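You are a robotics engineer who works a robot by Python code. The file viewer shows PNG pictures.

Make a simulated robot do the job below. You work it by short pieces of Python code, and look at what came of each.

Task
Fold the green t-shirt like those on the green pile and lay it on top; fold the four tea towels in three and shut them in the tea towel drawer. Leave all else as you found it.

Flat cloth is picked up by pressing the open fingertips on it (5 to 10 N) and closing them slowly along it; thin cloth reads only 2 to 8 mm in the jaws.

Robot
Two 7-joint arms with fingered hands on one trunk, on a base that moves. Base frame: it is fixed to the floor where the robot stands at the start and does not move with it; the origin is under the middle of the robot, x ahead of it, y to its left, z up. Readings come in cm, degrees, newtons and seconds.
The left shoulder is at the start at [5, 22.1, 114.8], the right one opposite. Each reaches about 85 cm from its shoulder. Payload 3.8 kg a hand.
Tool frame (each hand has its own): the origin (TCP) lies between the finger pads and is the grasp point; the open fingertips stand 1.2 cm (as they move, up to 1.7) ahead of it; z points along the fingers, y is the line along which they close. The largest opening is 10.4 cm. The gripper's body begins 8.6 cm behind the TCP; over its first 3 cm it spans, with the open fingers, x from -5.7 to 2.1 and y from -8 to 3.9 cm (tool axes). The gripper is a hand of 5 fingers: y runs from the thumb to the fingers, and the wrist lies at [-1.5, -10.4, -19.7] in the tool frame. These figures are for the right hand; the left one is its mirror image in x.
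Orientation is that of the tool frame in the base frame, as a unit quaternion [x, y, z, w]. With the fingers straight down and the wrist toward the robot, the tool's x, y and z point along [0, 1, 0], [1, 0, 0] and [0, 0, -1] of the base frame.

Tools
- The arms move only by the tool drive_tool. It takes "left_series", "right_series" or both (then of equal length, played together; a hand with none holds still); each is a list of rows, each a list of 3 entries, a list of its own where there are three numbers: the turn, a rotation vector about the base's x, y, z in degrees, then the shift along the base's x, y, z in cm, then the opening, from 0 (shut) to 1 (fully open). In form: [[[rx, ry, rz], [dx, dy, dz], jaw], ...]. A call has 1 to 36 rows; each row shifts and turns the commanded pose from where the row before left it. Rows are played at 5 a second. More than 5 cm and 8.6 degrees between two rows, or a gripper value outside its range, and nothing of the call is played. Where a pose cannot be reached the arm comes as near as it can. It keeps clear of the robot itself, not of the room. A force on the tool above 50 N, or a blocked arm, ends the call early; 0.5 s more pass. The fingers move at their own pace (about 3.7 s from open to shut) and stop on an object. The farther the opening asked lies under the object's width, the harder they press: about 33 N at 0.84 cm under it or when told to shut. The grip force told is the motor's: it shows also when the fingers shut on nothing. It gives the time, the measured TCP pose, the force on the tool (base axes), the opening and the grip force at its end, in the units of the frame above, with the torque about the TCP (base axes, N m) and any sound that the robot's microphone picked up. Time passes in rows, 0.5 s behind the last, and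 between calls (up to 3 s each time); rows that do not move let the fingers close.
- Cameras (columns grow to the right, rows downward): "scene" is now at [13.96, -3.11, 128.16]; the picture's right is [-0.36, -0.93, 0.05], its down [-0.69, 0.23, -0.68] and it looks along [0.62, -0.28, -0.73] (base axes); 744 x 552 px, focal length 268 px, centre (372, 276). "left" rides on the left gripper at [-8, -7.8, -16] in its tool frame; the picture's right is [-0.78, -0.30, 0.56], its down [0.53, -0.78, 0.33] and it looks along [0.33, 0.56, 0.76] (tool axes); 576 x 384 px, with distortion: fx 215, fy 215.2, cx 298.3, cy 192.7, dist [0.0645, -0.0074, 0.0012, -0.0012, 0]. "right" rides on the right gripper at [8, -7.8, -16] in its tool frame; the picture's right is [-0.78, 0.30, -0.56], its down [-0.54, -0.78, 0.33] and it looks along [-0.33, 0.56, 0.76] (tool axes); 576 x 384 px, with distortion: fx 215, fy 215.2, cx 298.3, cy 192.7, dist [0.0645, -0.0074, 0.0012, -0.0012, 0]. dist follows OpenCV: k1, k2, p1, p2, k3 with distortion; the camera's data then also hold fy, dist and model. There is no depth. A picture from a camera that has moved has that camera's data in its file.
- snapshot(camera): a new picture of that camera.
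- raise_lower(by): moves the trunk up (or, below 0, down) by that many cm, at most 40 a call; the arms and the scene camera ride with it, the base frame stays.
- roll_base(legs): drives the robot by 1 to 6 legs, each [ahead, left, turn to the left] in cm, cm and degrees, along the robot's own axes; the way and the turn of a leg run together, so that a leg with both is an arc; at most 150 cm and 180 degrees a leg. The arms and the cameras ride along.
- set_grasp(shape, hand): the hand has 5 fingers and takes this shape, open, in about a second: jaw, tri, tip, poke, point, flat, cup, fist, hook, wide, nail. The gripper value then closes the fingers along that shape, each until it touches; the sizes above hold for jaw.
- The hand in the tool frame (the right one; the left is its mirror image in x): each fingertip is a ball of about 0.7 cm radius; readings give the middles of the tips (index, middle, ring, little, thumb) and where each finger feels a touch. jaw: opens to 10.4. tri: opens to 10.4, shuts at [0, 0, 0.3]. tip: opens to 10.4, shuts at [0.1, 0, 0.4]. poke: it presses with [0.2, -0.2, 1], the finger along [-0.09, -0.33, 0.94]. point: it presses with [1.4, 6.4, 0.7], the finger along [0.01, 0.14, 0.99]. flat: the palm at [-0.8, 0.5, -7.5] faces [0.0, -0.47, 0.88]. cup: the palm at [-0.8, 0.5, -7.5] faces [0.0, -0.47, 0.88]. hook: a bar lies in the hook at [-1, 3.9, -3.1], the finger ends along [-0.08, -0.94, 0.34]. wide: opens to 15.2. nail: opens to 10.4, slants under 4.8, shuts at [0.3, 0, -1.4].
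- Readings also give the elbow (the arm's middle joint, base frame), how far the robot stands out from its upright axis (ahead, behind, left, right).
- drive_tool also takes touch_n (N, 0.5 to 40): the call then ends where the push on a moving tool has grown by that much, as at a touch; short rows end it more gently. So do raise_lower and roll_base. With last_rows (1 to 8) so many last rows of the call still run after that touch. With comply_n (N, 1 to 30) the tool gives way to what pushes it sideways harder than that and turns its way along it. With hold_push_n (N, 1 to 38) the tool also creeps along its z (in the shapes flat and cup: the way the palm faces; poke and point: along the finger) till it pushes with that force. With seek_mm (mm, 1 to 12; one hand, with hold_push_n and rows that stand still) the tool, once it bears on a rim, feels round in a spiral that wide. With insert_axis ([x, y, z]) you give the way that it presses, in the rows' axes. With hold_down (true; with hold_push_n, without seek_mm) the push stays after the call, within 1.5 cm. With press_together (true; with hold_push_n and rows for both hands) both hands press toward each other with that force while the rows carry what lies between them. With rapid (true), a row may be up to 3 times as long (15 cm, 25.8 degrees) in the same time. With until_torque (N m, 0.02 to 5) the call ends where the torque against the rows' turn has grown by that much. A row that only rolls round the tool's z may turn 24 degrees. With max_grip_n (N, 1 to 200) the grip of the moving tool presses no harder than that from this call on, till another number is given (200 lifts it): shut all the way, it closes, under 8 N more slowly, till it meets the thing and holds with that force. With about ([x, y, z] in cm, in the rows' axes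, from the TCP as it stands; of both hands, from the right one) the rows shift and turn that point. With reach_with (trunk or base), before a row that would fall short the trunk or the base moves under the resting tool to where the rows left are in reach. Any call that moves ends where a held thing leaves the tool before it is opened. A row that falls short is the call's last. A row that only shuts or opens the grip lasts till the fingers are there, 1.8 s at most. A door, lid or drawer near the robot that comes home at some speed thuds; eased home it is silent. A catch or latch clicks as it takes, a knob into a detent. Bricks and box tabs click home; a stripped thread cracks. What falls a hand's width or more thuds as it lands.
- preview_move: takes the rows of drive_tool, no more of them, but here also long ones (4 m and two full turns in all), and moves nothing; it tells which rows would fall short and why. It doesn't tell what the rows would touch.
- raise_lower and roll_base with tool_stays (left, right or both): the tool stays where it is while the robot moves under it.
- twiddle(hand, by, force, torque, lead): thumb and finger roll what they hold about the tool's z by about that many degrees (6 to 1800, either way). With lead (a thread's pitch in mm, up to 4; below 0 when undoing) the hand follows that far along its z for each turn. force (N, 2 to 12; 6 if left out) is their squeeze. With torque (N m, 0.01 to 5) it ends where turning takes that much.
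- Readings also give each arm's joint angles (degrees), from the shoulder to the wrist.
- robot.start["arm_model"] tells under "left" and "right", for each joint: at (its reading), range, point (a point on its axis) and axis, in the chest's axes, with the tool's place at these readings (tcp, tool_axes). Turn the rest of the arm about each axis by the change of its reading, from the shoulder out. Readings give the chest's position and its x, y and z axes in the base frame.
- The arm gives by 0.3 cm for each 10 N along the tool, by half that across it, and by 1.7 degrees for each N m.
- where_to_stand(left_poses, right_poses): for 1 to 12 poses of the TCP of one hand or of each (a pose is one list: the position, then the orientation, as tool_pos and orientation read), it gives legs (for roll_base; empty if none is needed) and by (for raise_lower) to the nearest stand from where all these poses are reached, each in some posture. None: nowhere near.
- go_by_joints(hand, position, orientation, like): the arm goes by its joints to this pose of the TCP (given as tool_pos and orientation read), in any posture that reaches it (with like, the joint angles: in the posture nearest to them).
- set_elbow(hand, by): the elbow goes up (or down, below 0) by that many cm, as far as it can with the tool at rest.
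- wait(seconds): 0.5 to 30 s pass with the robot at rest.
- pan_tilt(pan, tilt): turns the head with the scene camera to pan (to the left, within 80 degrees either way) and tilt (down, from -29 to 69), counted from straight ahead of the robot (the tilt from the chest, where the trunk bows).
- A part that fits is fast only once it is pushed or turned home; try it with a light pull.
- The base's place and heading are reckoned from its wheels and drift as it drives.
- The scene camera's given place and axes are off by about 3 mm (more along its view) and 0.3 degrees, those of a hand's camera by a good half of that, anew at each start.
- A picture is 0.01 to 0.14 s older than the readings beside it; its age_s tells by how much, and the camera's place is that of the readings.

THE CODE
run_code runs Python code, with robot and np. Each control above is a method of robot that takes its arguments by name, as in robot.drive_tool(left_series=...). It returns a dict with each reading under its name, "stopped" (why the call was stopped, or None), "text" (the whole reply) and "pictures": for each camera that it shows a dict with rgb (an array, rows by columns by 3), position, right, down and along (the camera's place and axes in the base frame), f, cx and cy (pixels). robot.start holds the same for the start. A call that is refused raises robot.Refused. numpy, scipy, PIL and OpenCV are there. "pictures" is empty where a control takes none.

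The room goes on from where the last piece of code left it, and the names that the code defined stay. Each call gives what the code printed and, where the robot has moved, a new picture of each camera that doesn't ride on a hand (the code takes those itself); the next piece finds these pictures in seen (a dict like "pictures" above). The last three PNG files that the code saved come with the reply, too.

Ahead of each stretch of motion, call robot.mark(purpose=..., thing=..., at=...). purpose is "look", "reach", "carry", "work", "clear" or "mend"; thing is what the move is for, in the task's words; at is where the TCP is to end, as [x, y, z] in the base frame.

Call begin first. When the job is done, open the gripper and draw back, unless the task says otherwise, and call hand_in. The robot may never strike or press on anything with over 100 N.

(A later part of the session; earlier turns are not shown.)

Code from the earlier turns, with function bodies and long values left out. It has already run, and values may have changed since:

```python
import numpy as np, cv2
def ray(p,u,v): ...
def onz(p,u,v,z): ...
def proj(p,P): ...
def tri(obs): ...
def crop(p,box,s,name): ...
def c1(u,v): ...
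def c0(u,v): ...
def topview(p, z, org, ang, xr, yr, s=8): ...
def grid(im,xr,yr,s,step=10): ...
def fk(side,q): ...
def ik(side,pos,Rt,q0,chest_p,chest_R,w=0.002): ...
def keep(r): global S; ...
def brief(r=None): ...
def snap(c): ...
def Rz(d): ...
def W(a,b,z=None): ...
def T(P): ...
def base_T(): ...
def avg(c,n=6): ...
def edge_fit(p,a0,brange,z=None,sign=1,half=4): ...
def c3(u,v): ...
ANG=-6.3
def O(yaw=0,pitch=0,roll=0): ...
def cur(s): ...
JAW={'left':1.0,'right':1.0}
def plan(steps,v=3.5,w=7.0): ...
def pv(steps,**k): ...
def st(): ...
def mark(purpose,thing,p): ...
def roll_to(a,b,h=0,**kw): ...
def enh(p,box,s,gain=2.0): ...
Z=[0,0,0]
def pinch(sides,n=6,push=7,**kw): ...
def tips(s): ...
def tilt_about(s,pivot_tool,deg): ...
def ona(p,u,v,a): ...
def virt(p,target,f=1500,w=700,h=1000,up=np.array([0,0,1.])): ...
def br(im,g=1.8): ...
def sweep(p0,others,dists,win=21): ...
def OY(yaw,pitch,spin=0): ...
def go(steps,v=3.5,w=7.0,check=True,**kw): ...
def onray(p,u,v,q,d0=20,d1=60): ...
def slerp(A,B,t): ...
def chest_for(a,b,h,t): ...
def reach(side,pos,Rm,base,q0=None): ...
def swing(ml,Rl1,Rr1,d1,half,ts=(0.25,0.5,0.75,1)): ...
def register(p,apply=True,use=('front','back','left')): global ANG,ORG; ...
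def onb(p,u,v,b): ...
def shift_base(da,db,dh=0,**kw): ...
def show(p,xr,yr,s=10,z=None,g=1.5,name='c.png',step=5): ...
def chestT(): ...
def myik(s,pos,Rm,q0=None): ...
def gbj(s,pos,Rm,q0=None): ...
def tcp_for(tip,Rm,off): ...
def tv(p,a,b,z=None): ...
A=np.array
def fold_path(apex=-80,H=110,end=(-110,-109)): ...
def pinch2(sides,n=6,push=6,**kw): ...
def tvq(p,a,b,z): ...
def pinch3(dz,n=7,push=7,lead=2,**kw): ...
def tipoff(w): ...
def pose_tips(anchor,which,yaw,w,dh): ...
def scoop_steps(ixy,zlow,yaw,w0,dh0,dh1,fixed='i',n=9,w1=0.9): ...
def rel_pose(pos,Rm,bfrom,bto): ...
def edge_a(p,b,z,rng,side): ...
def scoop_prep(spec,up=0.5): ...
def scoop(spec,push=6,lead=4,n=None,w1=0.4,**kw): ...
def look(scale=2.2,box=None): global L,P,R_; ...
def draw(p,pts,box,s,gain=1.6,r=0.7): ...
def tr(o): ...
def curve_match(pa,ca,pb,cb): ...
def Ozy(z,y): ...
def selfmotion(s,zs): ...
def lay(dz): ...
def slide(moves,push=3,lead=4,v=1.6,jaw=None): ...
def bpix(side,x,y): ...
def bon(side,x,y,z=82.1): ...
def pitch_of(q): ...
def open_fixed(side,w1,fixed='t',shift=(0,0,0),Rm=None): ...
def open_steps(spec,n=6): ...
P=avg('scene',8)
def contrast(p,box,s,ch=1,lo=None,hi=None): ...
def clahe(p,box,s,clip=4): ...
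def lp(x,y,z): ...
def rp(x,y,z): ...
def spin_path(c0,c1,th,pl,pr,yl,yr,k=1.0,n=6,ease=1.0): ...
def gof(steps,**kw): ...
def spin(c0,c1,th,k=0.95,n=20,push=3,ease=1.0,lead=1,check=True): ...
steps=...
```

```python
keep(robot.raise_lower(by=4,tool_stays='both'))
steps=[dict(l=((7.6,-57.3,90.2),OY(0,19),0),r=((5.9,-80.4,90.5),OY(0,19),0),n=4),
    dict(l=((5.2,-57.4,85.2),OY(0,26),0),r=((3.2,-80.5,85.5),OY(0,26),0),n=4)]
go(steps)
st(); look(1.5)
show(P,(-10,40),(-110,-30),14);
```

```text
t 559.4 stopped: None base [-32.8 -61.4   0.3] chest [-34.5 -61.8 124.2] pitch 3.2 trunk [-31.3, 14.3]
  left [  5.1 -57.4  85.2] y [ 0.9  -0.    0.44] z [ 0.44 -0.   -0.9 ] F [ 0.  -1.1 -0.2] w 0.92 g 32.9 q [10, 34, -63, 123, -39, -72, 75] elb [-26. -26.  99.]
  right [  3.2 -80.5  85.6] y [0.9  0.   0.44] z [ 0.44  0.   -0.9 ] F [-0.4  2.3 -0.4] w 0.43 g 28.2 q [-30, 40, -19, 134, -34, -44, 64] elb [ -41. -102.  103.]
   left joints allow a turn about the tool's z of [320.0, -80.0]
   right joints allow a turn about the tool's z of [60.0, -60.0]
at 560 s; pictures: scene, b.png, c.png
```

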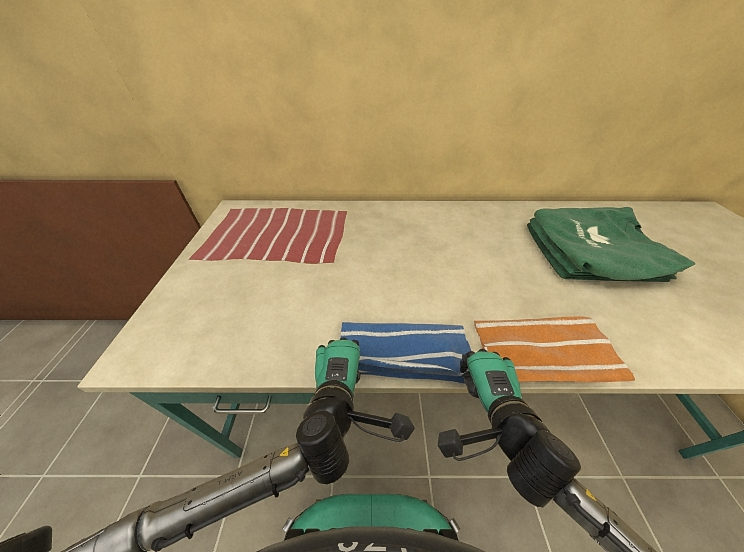

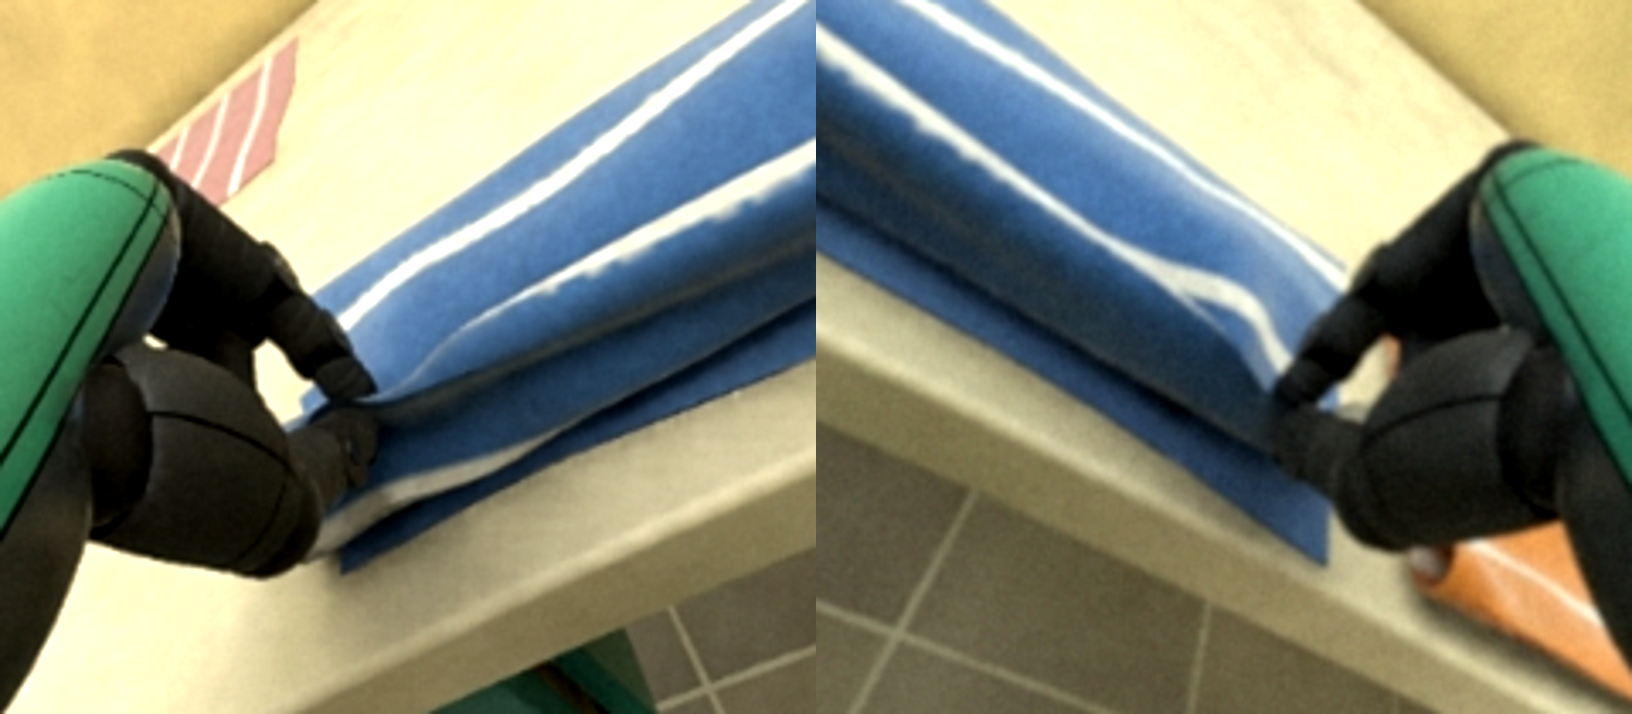

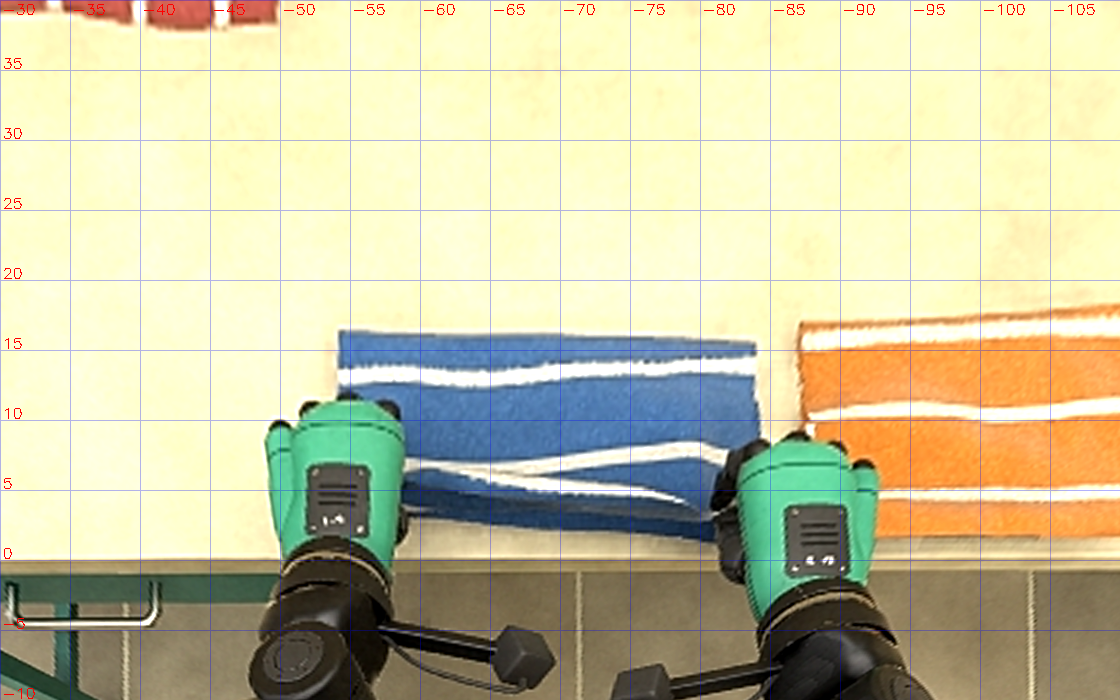

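```python
mark('clear','blue tea towel',(4,-57,88))
go(open_steps({'left':(4.5,'t',(-3.5,0,0.3),OY(0,22)),'right':(4.5,'t',(-3.0,0,0.3),OY(0,22))},n=8))
st(); print(tips('left')[[0,4]].round(1),tips('right')[[0,4]].round(1)); look(1.5)
show(P,(-10,40),(-110,-30),14);
```

```text
t 561.6 stopped: None base [-32.8 -61.4   0.3] chest [-34.5 -61.9 124.2] pitch 3.2 trunk [-31.3, 14.3]
  left [  4.1 -57.1  86.8] y [0.93 0.   0.38] z [ 0.38 -0.   -0.93] F [ 0.1  0.  -0.3] w 4.37 g 0.1 q [10, 34, -61, 127, -33, -76, 70] elb [-26. -26.  99.]
  right [  2.5 -80.8  86.8] y [ 0.93 -0.    0.37] z [ 0.37 -0.   -0.93] F [-0.4  0.9 -0.4] w 4.45 g 0.0 q [-29, 44, -19, 138, -26, -51, 61] elb [ -40. -103.  104.]
   left joints allow a turn about the tool's z of [320.0, -80.0]
   right joints allow a turn about the tool's z of [60.0, -60.0]
[[  6.8 -57.1  87.5]
 [  1.4 -57.2  85.4]] [[  5.5 -80.9  87.6]
 [ -0.1 -80.8  85.4]]
at 562 s; pictures: scene, b.png, c.png
```

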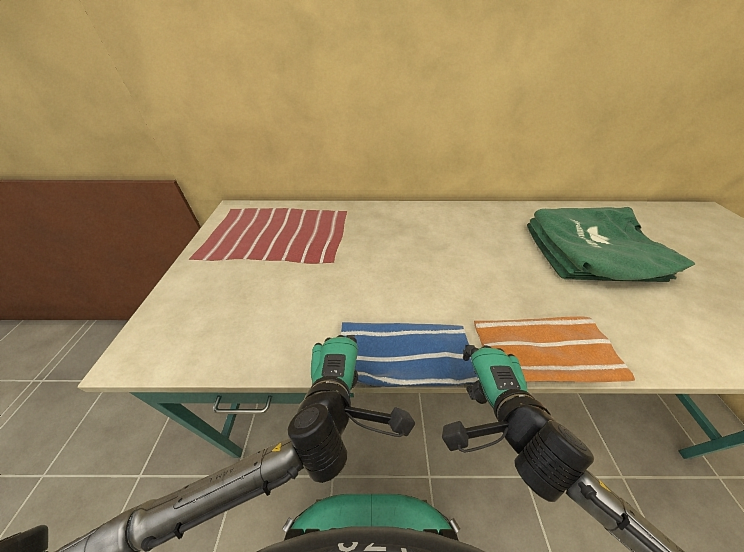

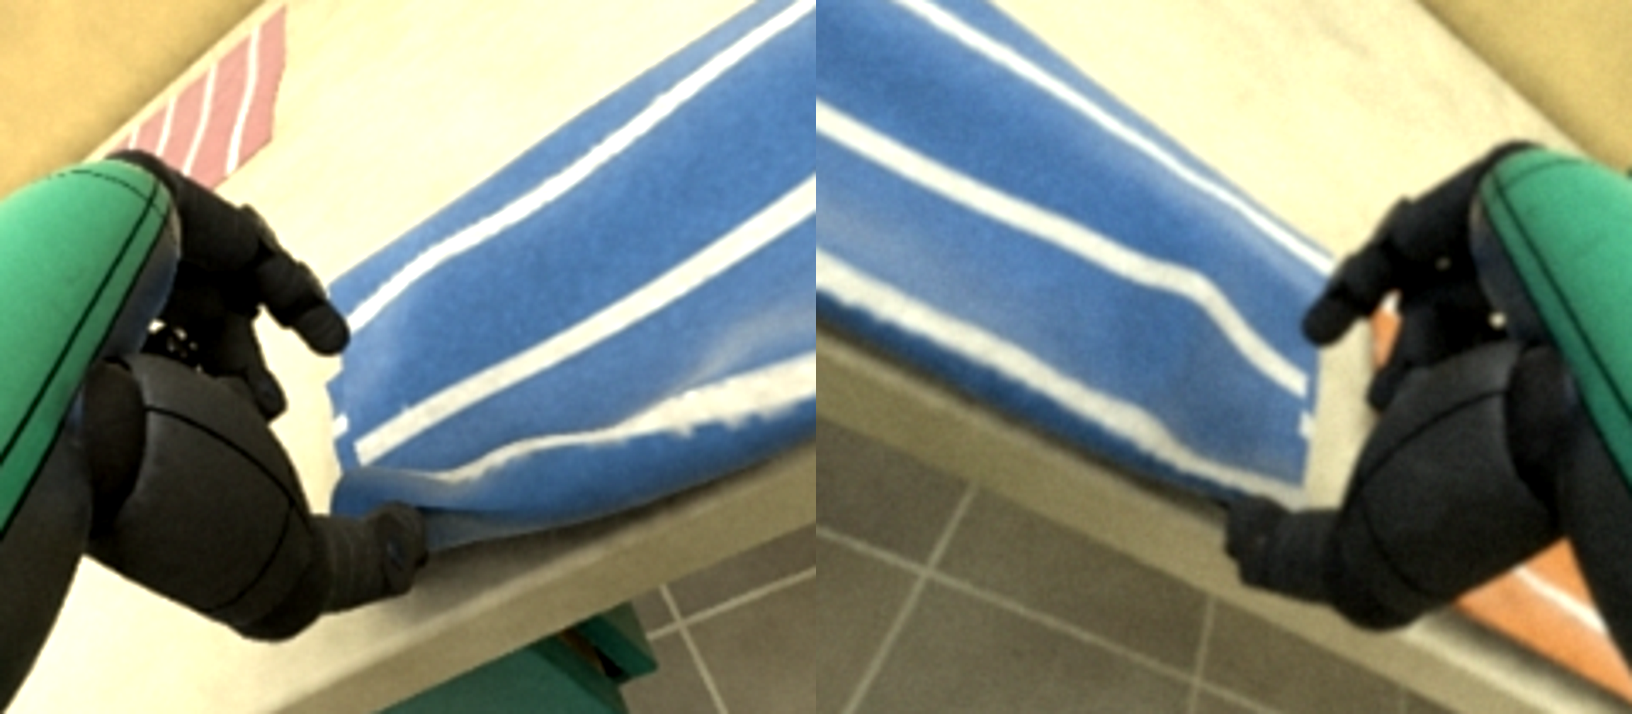

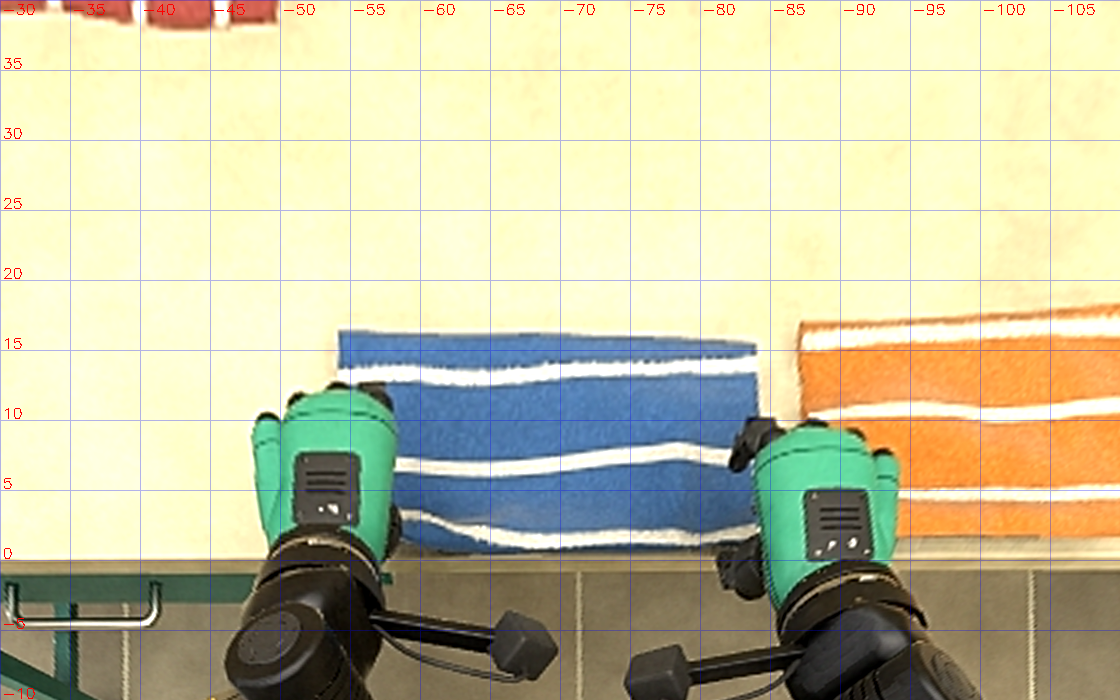

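```python
base=(-26,-35,0,7)
for x in spin_path((54,-28.5),(24.5,-32.5),90,(-10,10),(-11,-11),-42,-10,k=0.8):
    print(x[0].round(),round(x[1]),reach('left',(*x[0],83),OY(x[1],10),base)[:3],'|',x[2].round(),round(x[3]),reach('right',(*x[2],83),OY(x[3],10),base)[:3])
```

```text
[ 44. -18.] -42 ([61, 9, -19, 26, 61, -50, -60], np.float64(0.0), [3.0, -9.0, 109.0]) | [ 43. -40.] -10 ([54, -1, -46, 46, -4, -54, 55], np.float64(0.0), [1.0, -55.0, 105.0])
[ 37. -22.] -30 ([42, 27, -42, 74, 47, -44, -5], np.float64(0.0), [-5.0, -1.0, 102.0]) | [ 41. -43.] 2 ([47, 10, -43, 61, 7, -51, 38], np.float64(0.0), [-1.0, -60.0, 102.0])
[ 31. -26.] -18 ([32, 28, -43, 94, 19, -53, 27], np.float64(0.0), [-9.0, -1.0, 99.0]) | [ 40. -45.] 14 ([46, 17, -42, 67, 23, -46, 20], np.float64(0.0), [-2.0, -64.0, 102.0])
[ 25. -30.] -6 ([25, 22, -46, 103, -2, -67, 46], np.float64(0.0), [-11.0, -4.0, 97.0]) | [ 39. -46.] 26 ([46, 22, -43, 67, 41, -43, 0], np.float64(0.0), [-3.0, -66.0, 103.0])
[ 21. -35.] 6 ([23, 14, -53, 104, -17, -81, 61], np.float64(0.0), [-12.0, -8.0, 95.0]) | [ 38. -46.] 38 ([46, 21, -39, 64, 56, -46, -24], np.float64(0.0), [-3.0, -66.0, 103.0])
[ 17. -39.] 18 ([24, 5, -60, 99, -27, -94, 74], np.float64(0.0), [-12.0, -13.0, 95.0]) | [ 37. -45.] 50 ([46, 18, -33, 60, 64, -53, -43], np.float64(0.0), [-2.0, -65.0, 103.0])
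[ 14. -42.] 30 ([26, -5, -65, 90, -30, -105, 86], np.float64(0.0), [-11.0, -18.0, 96.0]) | [ 36. -44.] 62 ([47, 15, -30, 56, 68, -61, -57], np.float64(0.0), [-2.0, -63.0, 103.0])
at 562 s; pictures: none, as the robot has not moved
```

```python
b0=base_T(); bt=(-26,-36,0)
pl,Rl=rel_pose((43.5,-19,89),OY(-36,12),bt,b0); pr,Rr=rel_pose((43,-40,89),OY(-10,12),bt,b0)
l0,Rl0=cur('left'); r0,Rr0=cur('right')
mark('reach','red tea towel',(43.5,-19,87))
steps=[dict(l=(l0+[-2.0,0,0.8],Rl0,0.45),r=(r0+[0,0,1.5],Rr0,0.45),n=2),dict(l=(l0+[-1.0,0.5,5],OY(-2,20),0.45),r=(r0+[3,1,5],OY(0,20),0.45),n=2),dict(l=(pl,Rl,0.2),r=(pr,Rr,0.2),v=4.2)]
gof(steps)
roll_to(*bt)
look(1.5); register(P,use=('front','back','left')); st()
show(P,(-10,80),(-110,10),10);
```

```text
reg [-0.12 -0.18] deg 0.03 {'l': (18, 0.02), 'b': (58, 0.06), 'f': (20, -0.26)}
t 567.9 stopped: None base [-25.9 -35.1   0.3] chest [-27.3 -35.3 124.2] pitch 3.2 trunk [-31.4, 14.3]
  left [ 43.8 -17.9  88.9] y [ 0.79 -0.57  0.21] z [ 0.17 -0.12 -0.98] F [-0.2  0.2 -0.3] w 2.02 g 0.2 q [61, 25, -53, 46, 80, -41, -36] elb [  1.  -3. 111.]
  right [ 43.4 -38.9  89. ] y [ 0.96 -0.17  0.21] z [ 0.21 -0.04 -0.98] F [-0.9  0.6 -1. ] w 2.24 g 0.1 q [54, -1, -44, 50, -6, -58, 54] elb [  1. -55. 107.]
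at 568 s; pictures: scene, b.png, c.png
```

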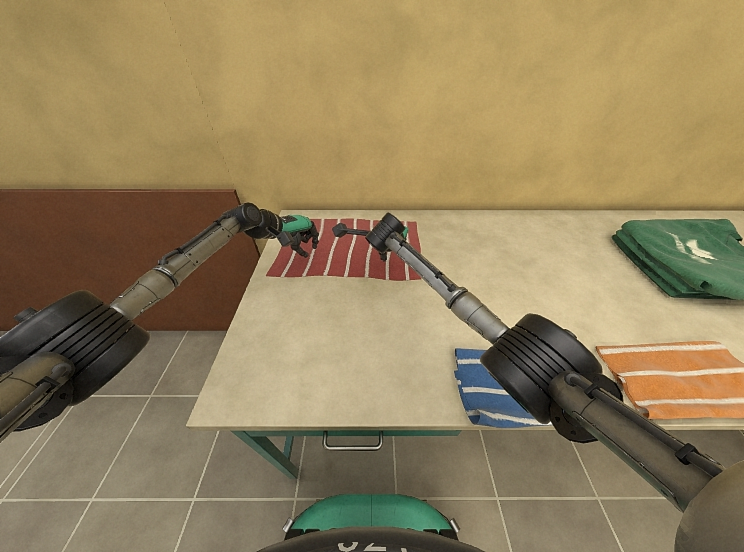

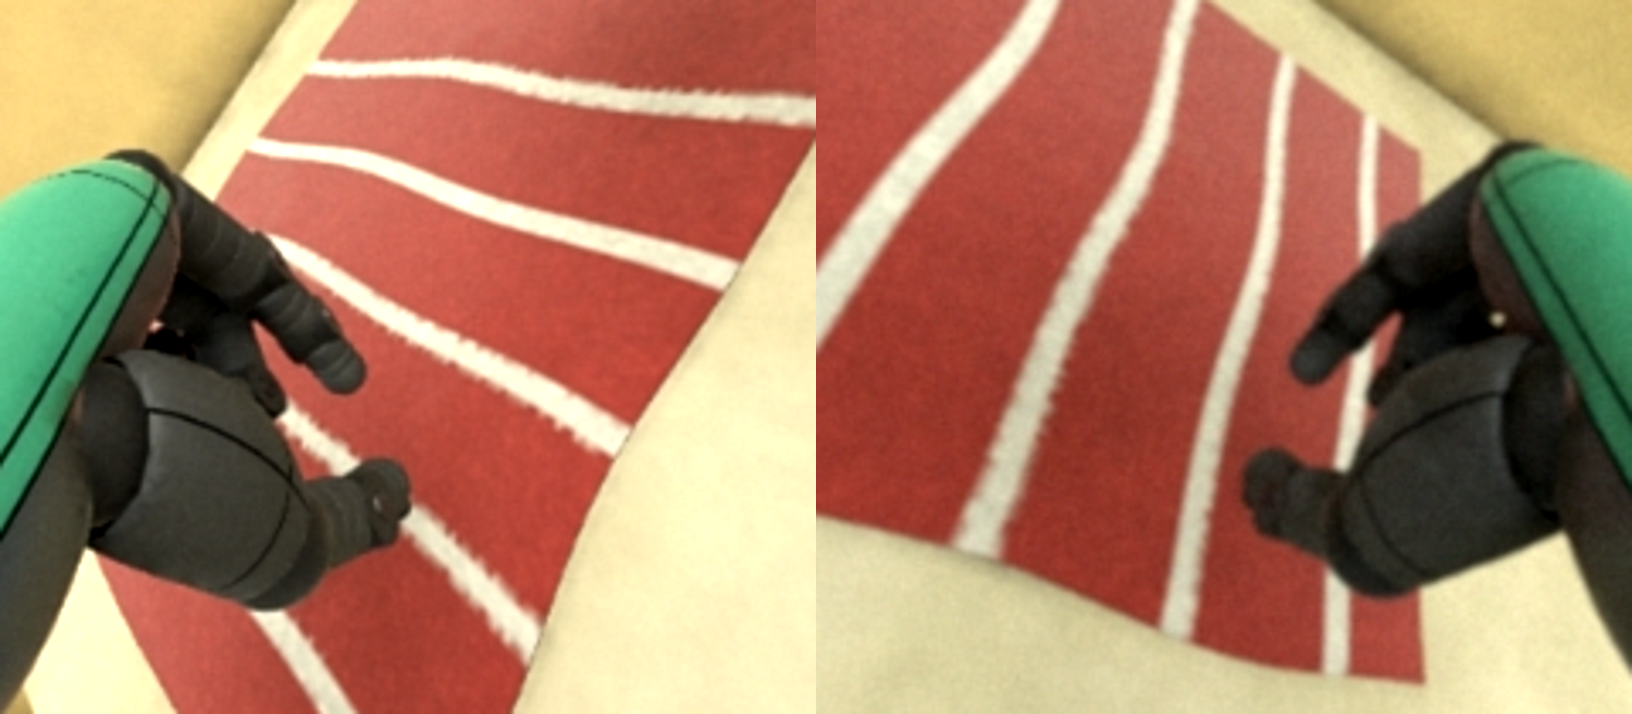

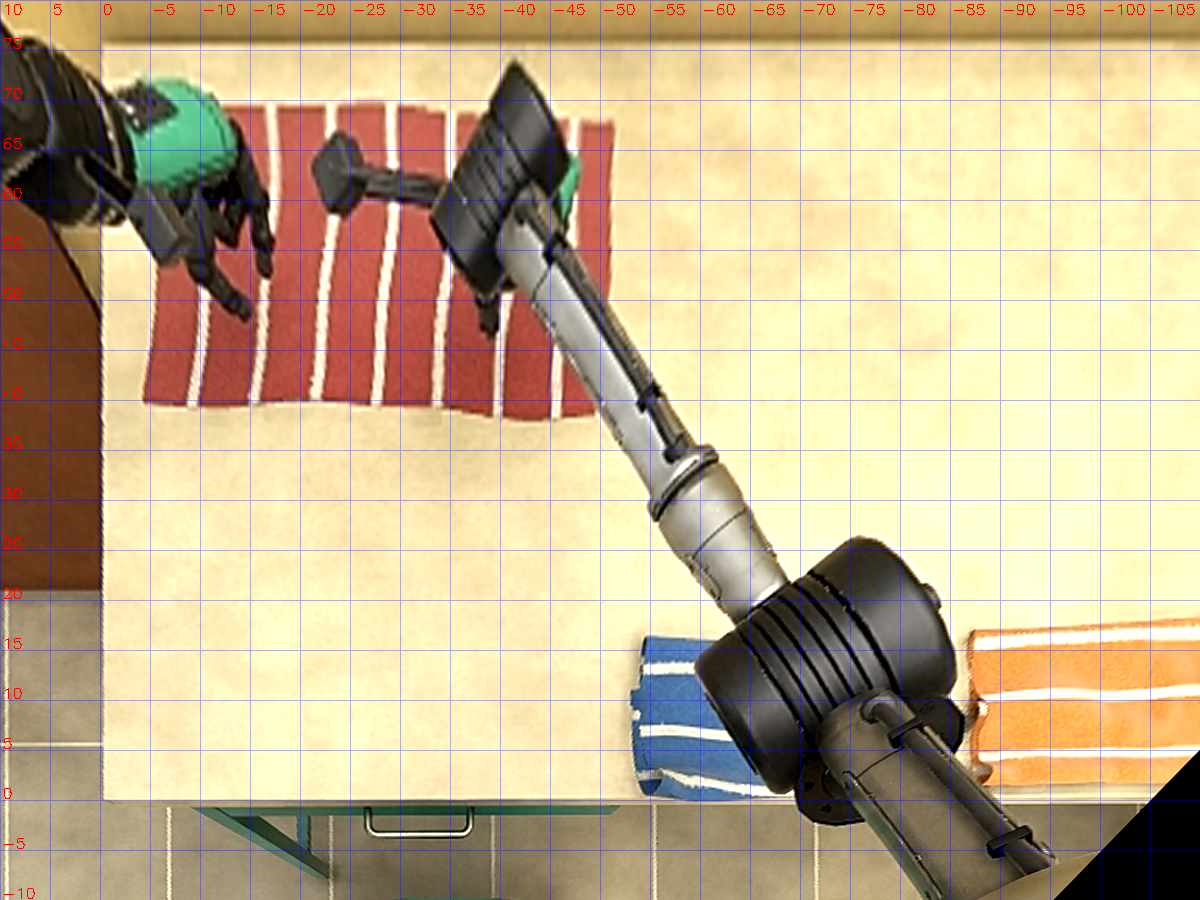

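```python
keep(robot.raise_lower(by=-3))
gof([dict(l=((45.2,-18.5,83.4),OY(-36,12),0.2),r=((44.8,-39.5,83.9),OY(-10,12),0.2),n=3)])
keep(robot.drive_tool(left_series=[[Z,Z,0.2]]*4,right_series=[[Z,Z,0.2]]*4,hold_push_n=3))
st(); print(tips('left')[[0,4]].round(1),tips('right')[[0,4]].round(1))
```

```text
t 572.0 stopped: None base [-25.9 -35.1   0.3] chest [-26.8 -35.5 121.2] pitch 4.5 trunk [-28.4, 17.3]
  left [ 45.3 -18.5  83.1] y [ 0.79 -0.58  0.21] z [ 0.17 -0.12 -0.98] F [-1.8  0.5  3.2] w 2.04 g 0.1 q [59, 12, -26, 33, 64, -45, -49] elb [  2.  -8. 106.]
  right [ 44.9 -39.4  83.8] y [ 0.96 -0.17  0.21] z [ 0.21 -0.04 -0.98] F [-0.6  0.   2.1] w 2.16 g 0.1 q [54, -8, -31, 42, -17, -52, 49] elb [  1. -52. 104.]
   left_mean force [-0.77, 0.26, 1.38]
   left_touch [None, None, None, None, [-0.43, -2.27, 1.16]]
   right_mean force [-0.91, 0.69, 1.9]
   left joints allow a turn about the tool's z of [0.0, -90.0]
   right joints allow a turn about the tool's z of [20.0, -60.0]
[[ 46.6 -19.6  83.1]
 [ 43.9 -17.5  82.5]] [[ 46.5 -39.7  83.8]
 [ 43.2 -39.1  83.1]]
at 572 s; pictures: scene
```

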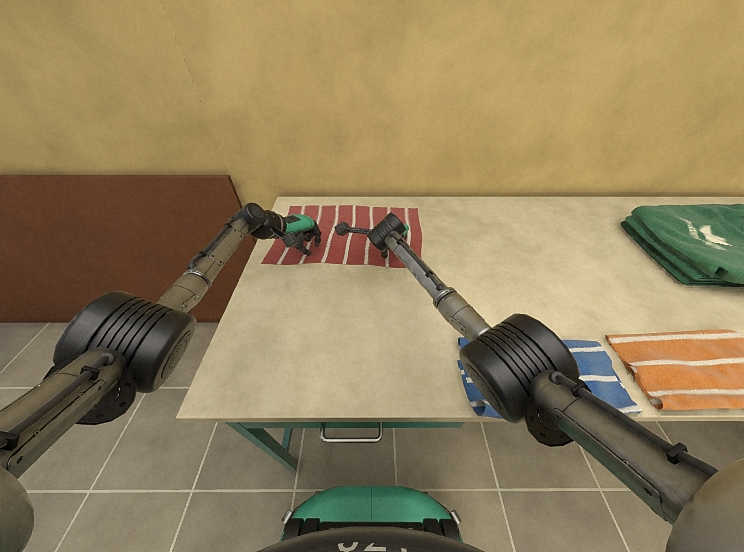

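```python
def spin_t(c0,c1,th,k=0.8,n=24,push=3,lead=1):
    o={}
    for s in('left','right'):
        p=cur(s)[0][:2]; t=tips(s)[4][:2]; ps=[]
        for u in np.linspace(0,1,n+1):
            c=A(c0)+(A(c1)-A(c0))*u
            ps.append(c+Rz(th*u)[:2,:2]@(t-A(c0))+Rz(k*th*u)[:2,:2]@(p-t))
        o[s+'_series']=[[Z,Z,float(JAW[s])]]*lead+[[[0,0,k*th/n],(Rz(ANG)@np.r_[y-x,0]).tolist(),float(JAW[s])] for x,y in zip(ps[:-1],ps[1:])]
    t=robot.preview_move(**o)['text']; print(t[:300])
    if 'every row is in reach' not in t: raise RuntimeError('short')
    return keep(robot.drive_tool(hold_push_n=push,**o))
mark('work','red tea towel',(15,-42,83))
spin_t((54.6,-28),(24.2,-32),92,k=0.75,n=24)
look(1.5); st()
show(P,(-10,80),(-110,10),10);
```

```text
every row is in reach
left fingertips at the last pose, as now bent (base frame): [[78.8, -53.6, 82.8], [75.5, -54.2, 87.4], [74.4, -53.0, 88.1], [73.7, -52.1, 88.7], [75.7, -55.1, 82.2]]
right fingertips at the last pose, as now bent (base frame): [[99.3, -54.3, 83.7], [98.1, -57.3, 88.2], [99.2, -
t 577.2 stopped: stopped in row 24 (right hand): the arm was blocked; the commanded pose is now the measured one base [-25.9 -35.1   0.3] chest [-26.7 -35.5 121.2] pitch 4.6 trunk [-28.4, 17.3]
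  left [ 17.5 -39.5  83.5] y [0.88 0.41 0.22] z [ 0.2   0.1  -0.98] F [1.4 0.6 4.3] w 2.16 g 0.0 q [8, -12, -45, 97, -52, -87, 63] elb [-19. -22.  93.]
  right [ 38.  -43.2  84. ] y [0.61 0.76 0.21] z [ 0.13  0.16 -0.98] F [-0.5  0.8 -0.7] w 2.11 g 0.1 q [47, 15, -31, 60, 62, -54, -43] elb [ -2. -64. 102.]
   left_touch [None, None, None, None, [-0.54, -2.61, 1.25]]
   left joints allow a turn about the tool's z of [270.0, 0.0]
   right joints allow a turn about the tool's z of [90.0, -30.0]
   the left forearm leant on something, up to 49 N 
   hardest press of base, trunk or arm so far 49 N
   stops so far 1
   stopped in row 24 (right hand) the arm was blocked; the commanded pose is now the measured one
at 577 s; hardest press of base, trunk or arm so far: 49 N; pictures: scene, b.png, c.png
```

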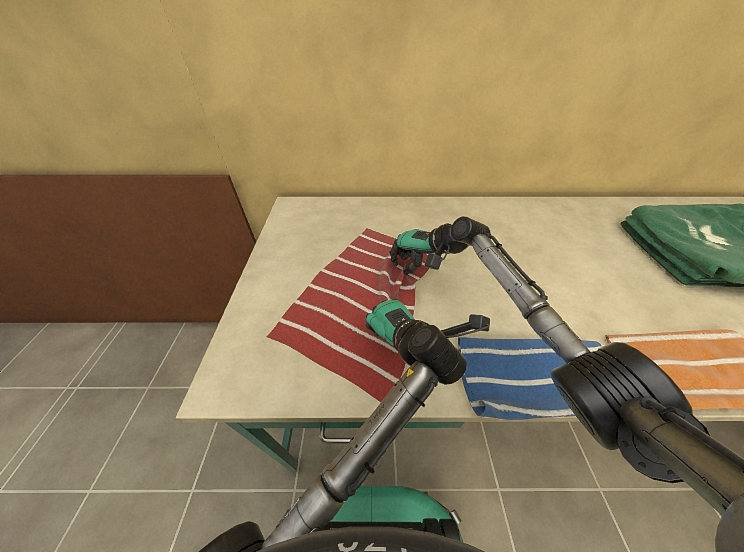

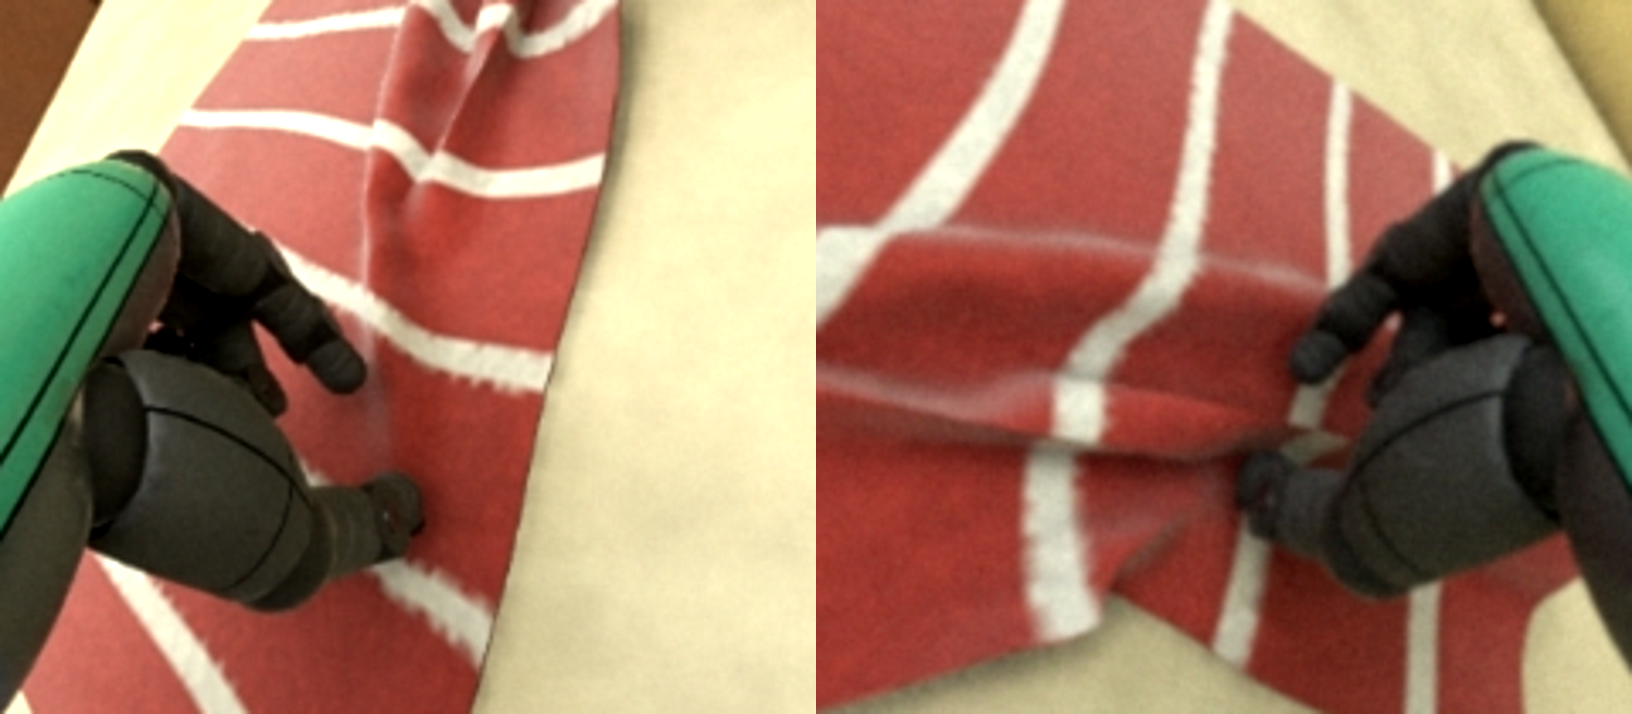

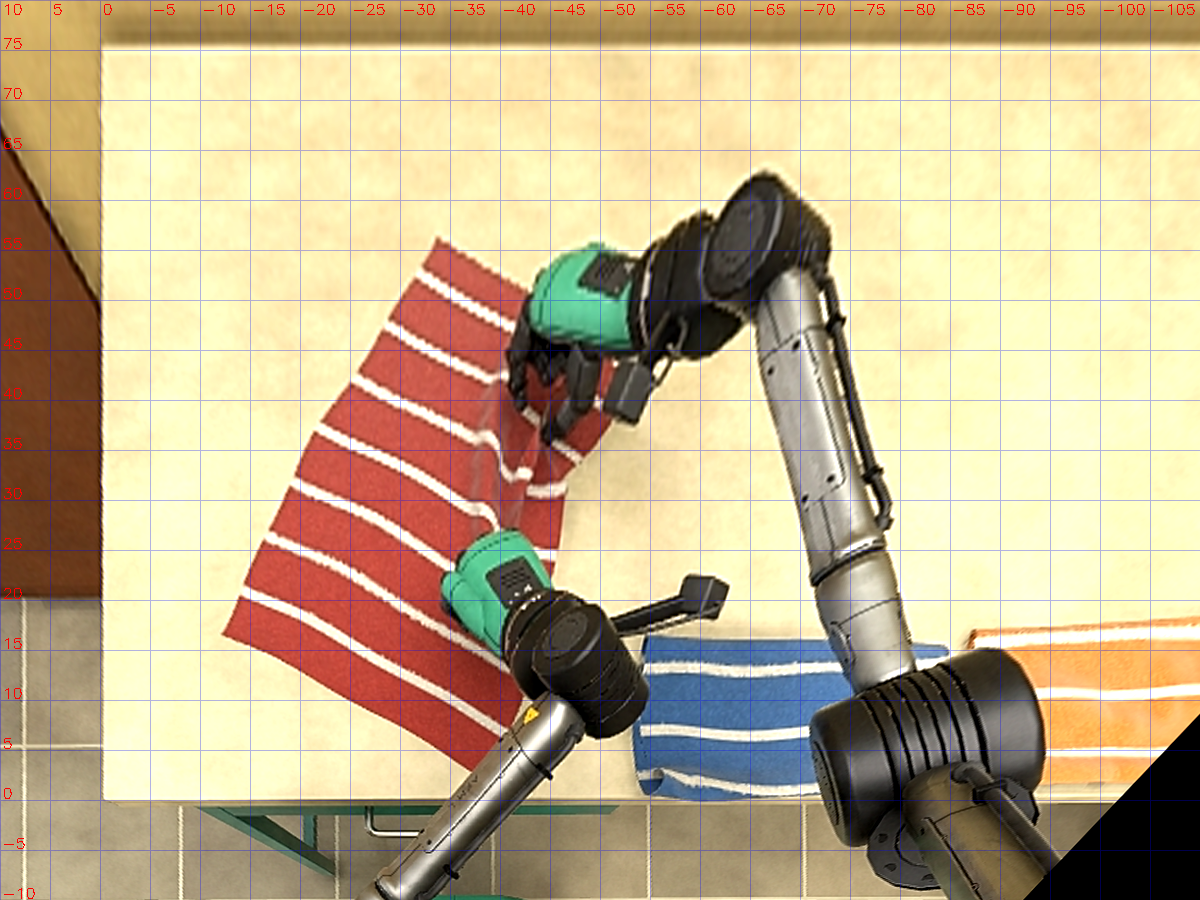

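```python
mark('mend','red tea towel',(25.5,-24.5,83.3))
l0,Rl0=cur('left')
gof([dict(l=(l0+[1.5,1.5,3],Rl0,0.2),n=2),dict(l=((24.5,-26,87),OY(-22,8),0.2)),dict(l=((25.8,-24.8,83.3),OY(-28,8),0.2),n=3)])
st(); print(tips('left')[[0,4]].round(1),tips('right')[[0,4]].round(1))
look(1.5); show(P,(-10,70),(-80,0),12);
```

```text
t 580.9 stopped: None base [-25.9 -35.1   0.3] chest [-26.7 -35.5 121.2] pitch 4.6 trunk [-28.4, 17.3]
  left [ 25.7 -25.   83.2] y [ 0.88 -0.46  0.14] z [ 0.12 -0.07 -0.99] F [-0.3  0.4  1.1] w 2.02 g 0.0 q [24, 33, -35, 105, 30, -56, 12] elb [-12.   1.  98.]
  right [ 38.1 -43.2  83.9] y [0.62 0.76 0.21] z [ 0.13  0.16 -0.98] F [-0.6  0.6 -0.4] w 2.18 g 0.0 q [47, 15, -31, 60, 62, -54, -43] elb [ -2. -64. 102.]
   left_touch [None, None, None, None, [-0.22, -2.15, 1.19]]
   left joints allow a turn about the tool's z of [180.0, -130.0]
   the left forearm leant on something, up to 39 N 
   hardest press of base, trunk or arm so far 49 N
   stops so far 1
[[ 27.2 -25.9  83. ]
 [ 24.2 -24.2  82.6]] [[ 39.2 -41.9  83.8]
 [ 36.9 -44.5  83.2]]
at 581 s; hardest press of base, trunk or arm so far: 49 N; pictures: scene, b.png, c.png
```

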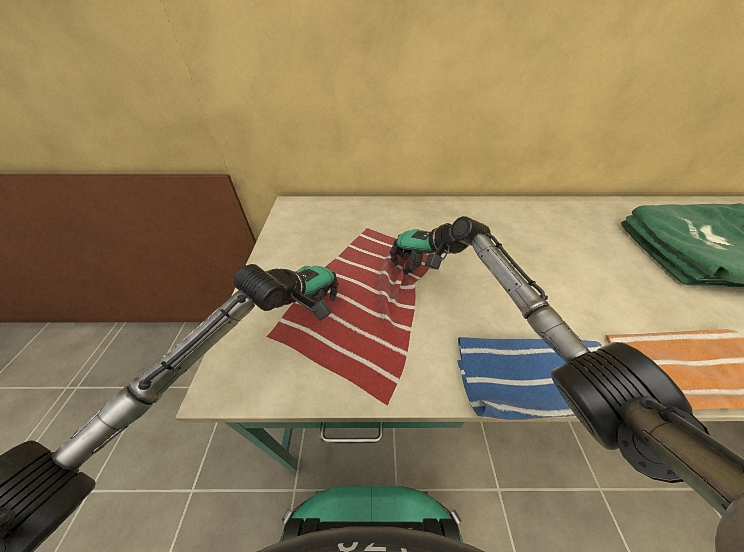

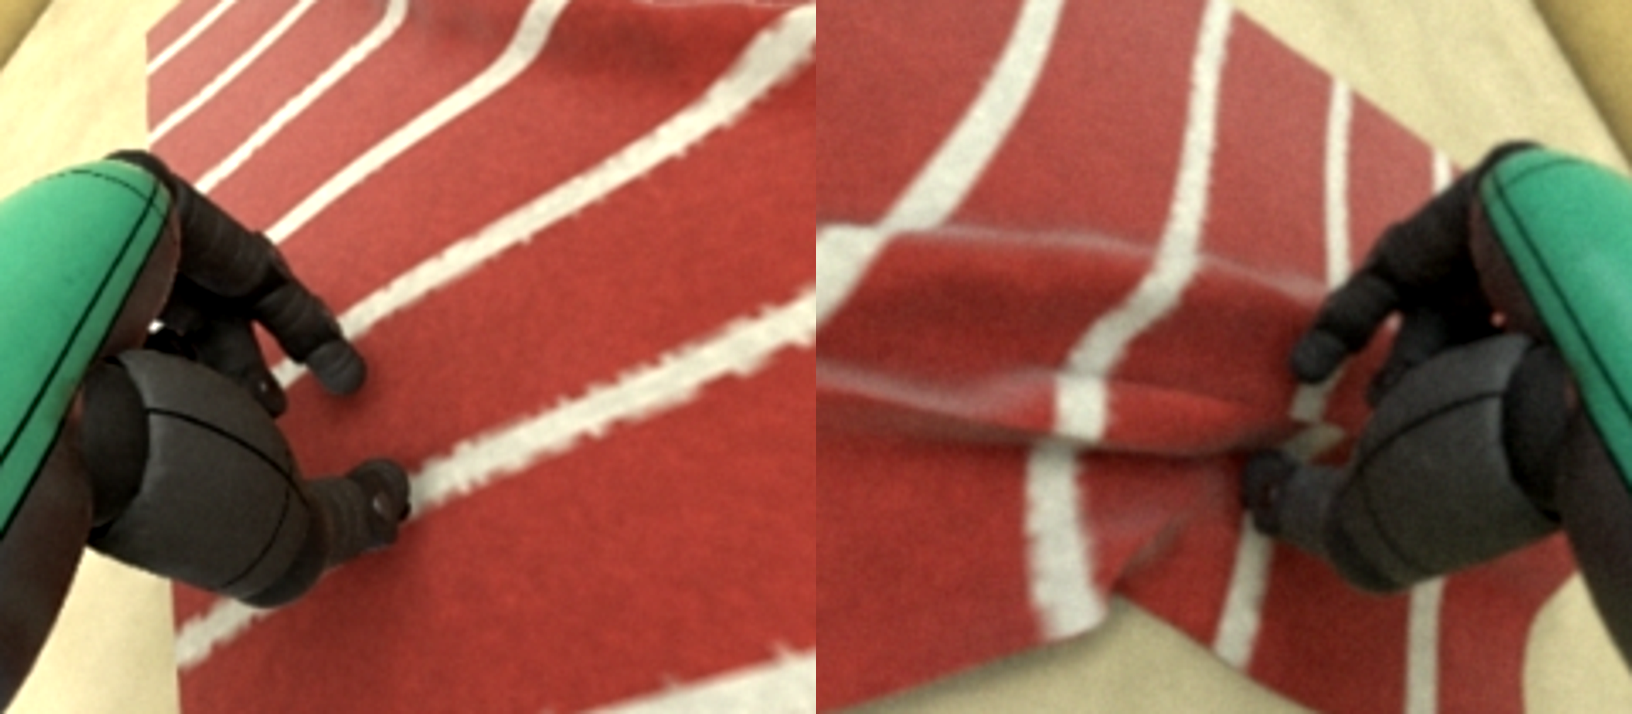

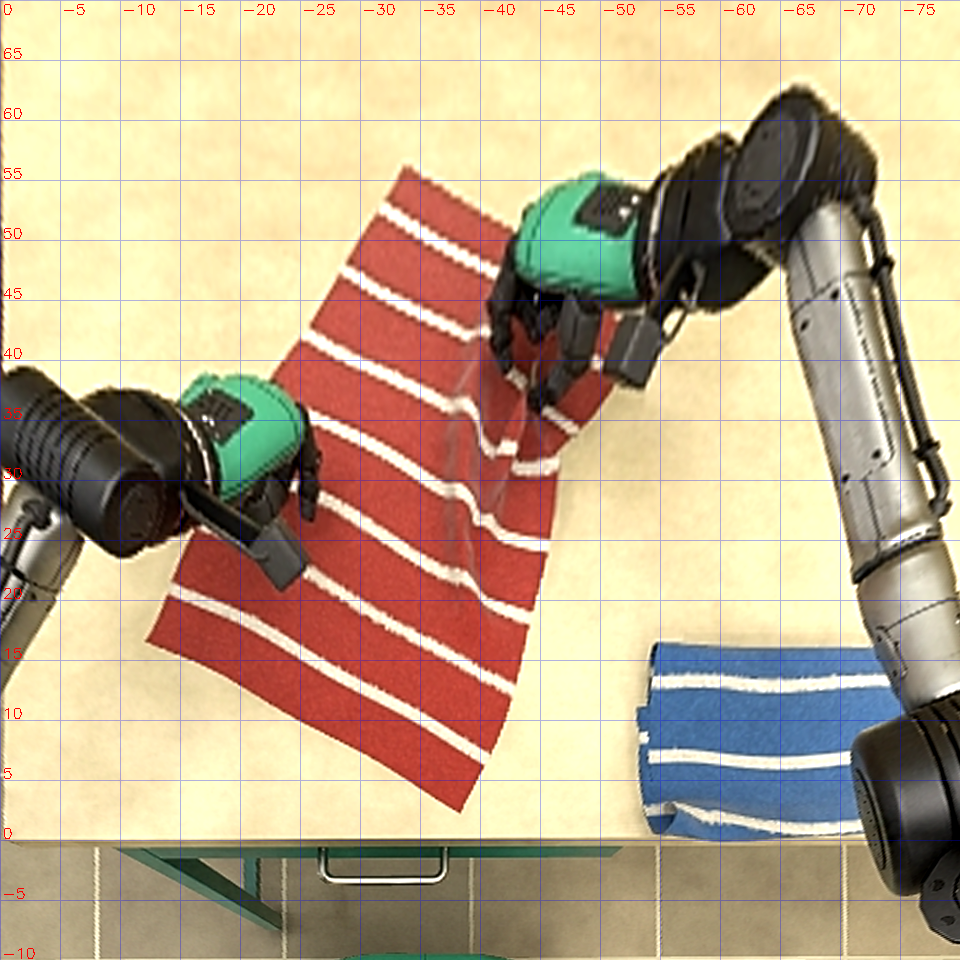

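```python
mark('mend','red tea towel',(15.5,-24.5,83.2))
slide([dict(left=(-10.2,0.3,27),right=(-0.3,0.3,10))],push=3,lead=4,v=1.0)
st(); look(1.5); show(P,(-10,70),(-80,0),12);
```

```text
t 584.4 stopped: None base [-25.9 -35.1   0.3] chest [-26.8 -35.5 121.2] pitch 4.6 trunk [-28.4, 17.3]
  left [ 15.8 -24.7  83.1] y [ 0.99 -0.01  0.14] z [ 0.14 -0.01 -0.99] F [ 2.6 -0.2  8. ] w 2.13 g 0.1 q [2, 27, -33, 126, -8, -73, 43] elb [-21.  -1.  94.]
  right [ 37.9 -42.9  83.9] y [0.47 0.86 0.21] z [ 0.1   0.18 -0.98] F [-0.6  1.   3.8] w 2.1 g 0.0 q [52, 13, -30, 51, 70, -60, -58] elb [  0. -63. 103.]
   left_touch [None, None, None, None, [-0.32, -2.18, 1.26]]
   left joints allow a turn about the tool's z of [250.0, -80.0]
   right joints allow a turn about the tool's z of [140.0, -20.0]
   hardest press of base, trunk or arm so far 49 N
   stops so far 1
at 584 s; hardest press of base, trunk or arm so far: 49 N; pictures: scene, b.png, c.png
```

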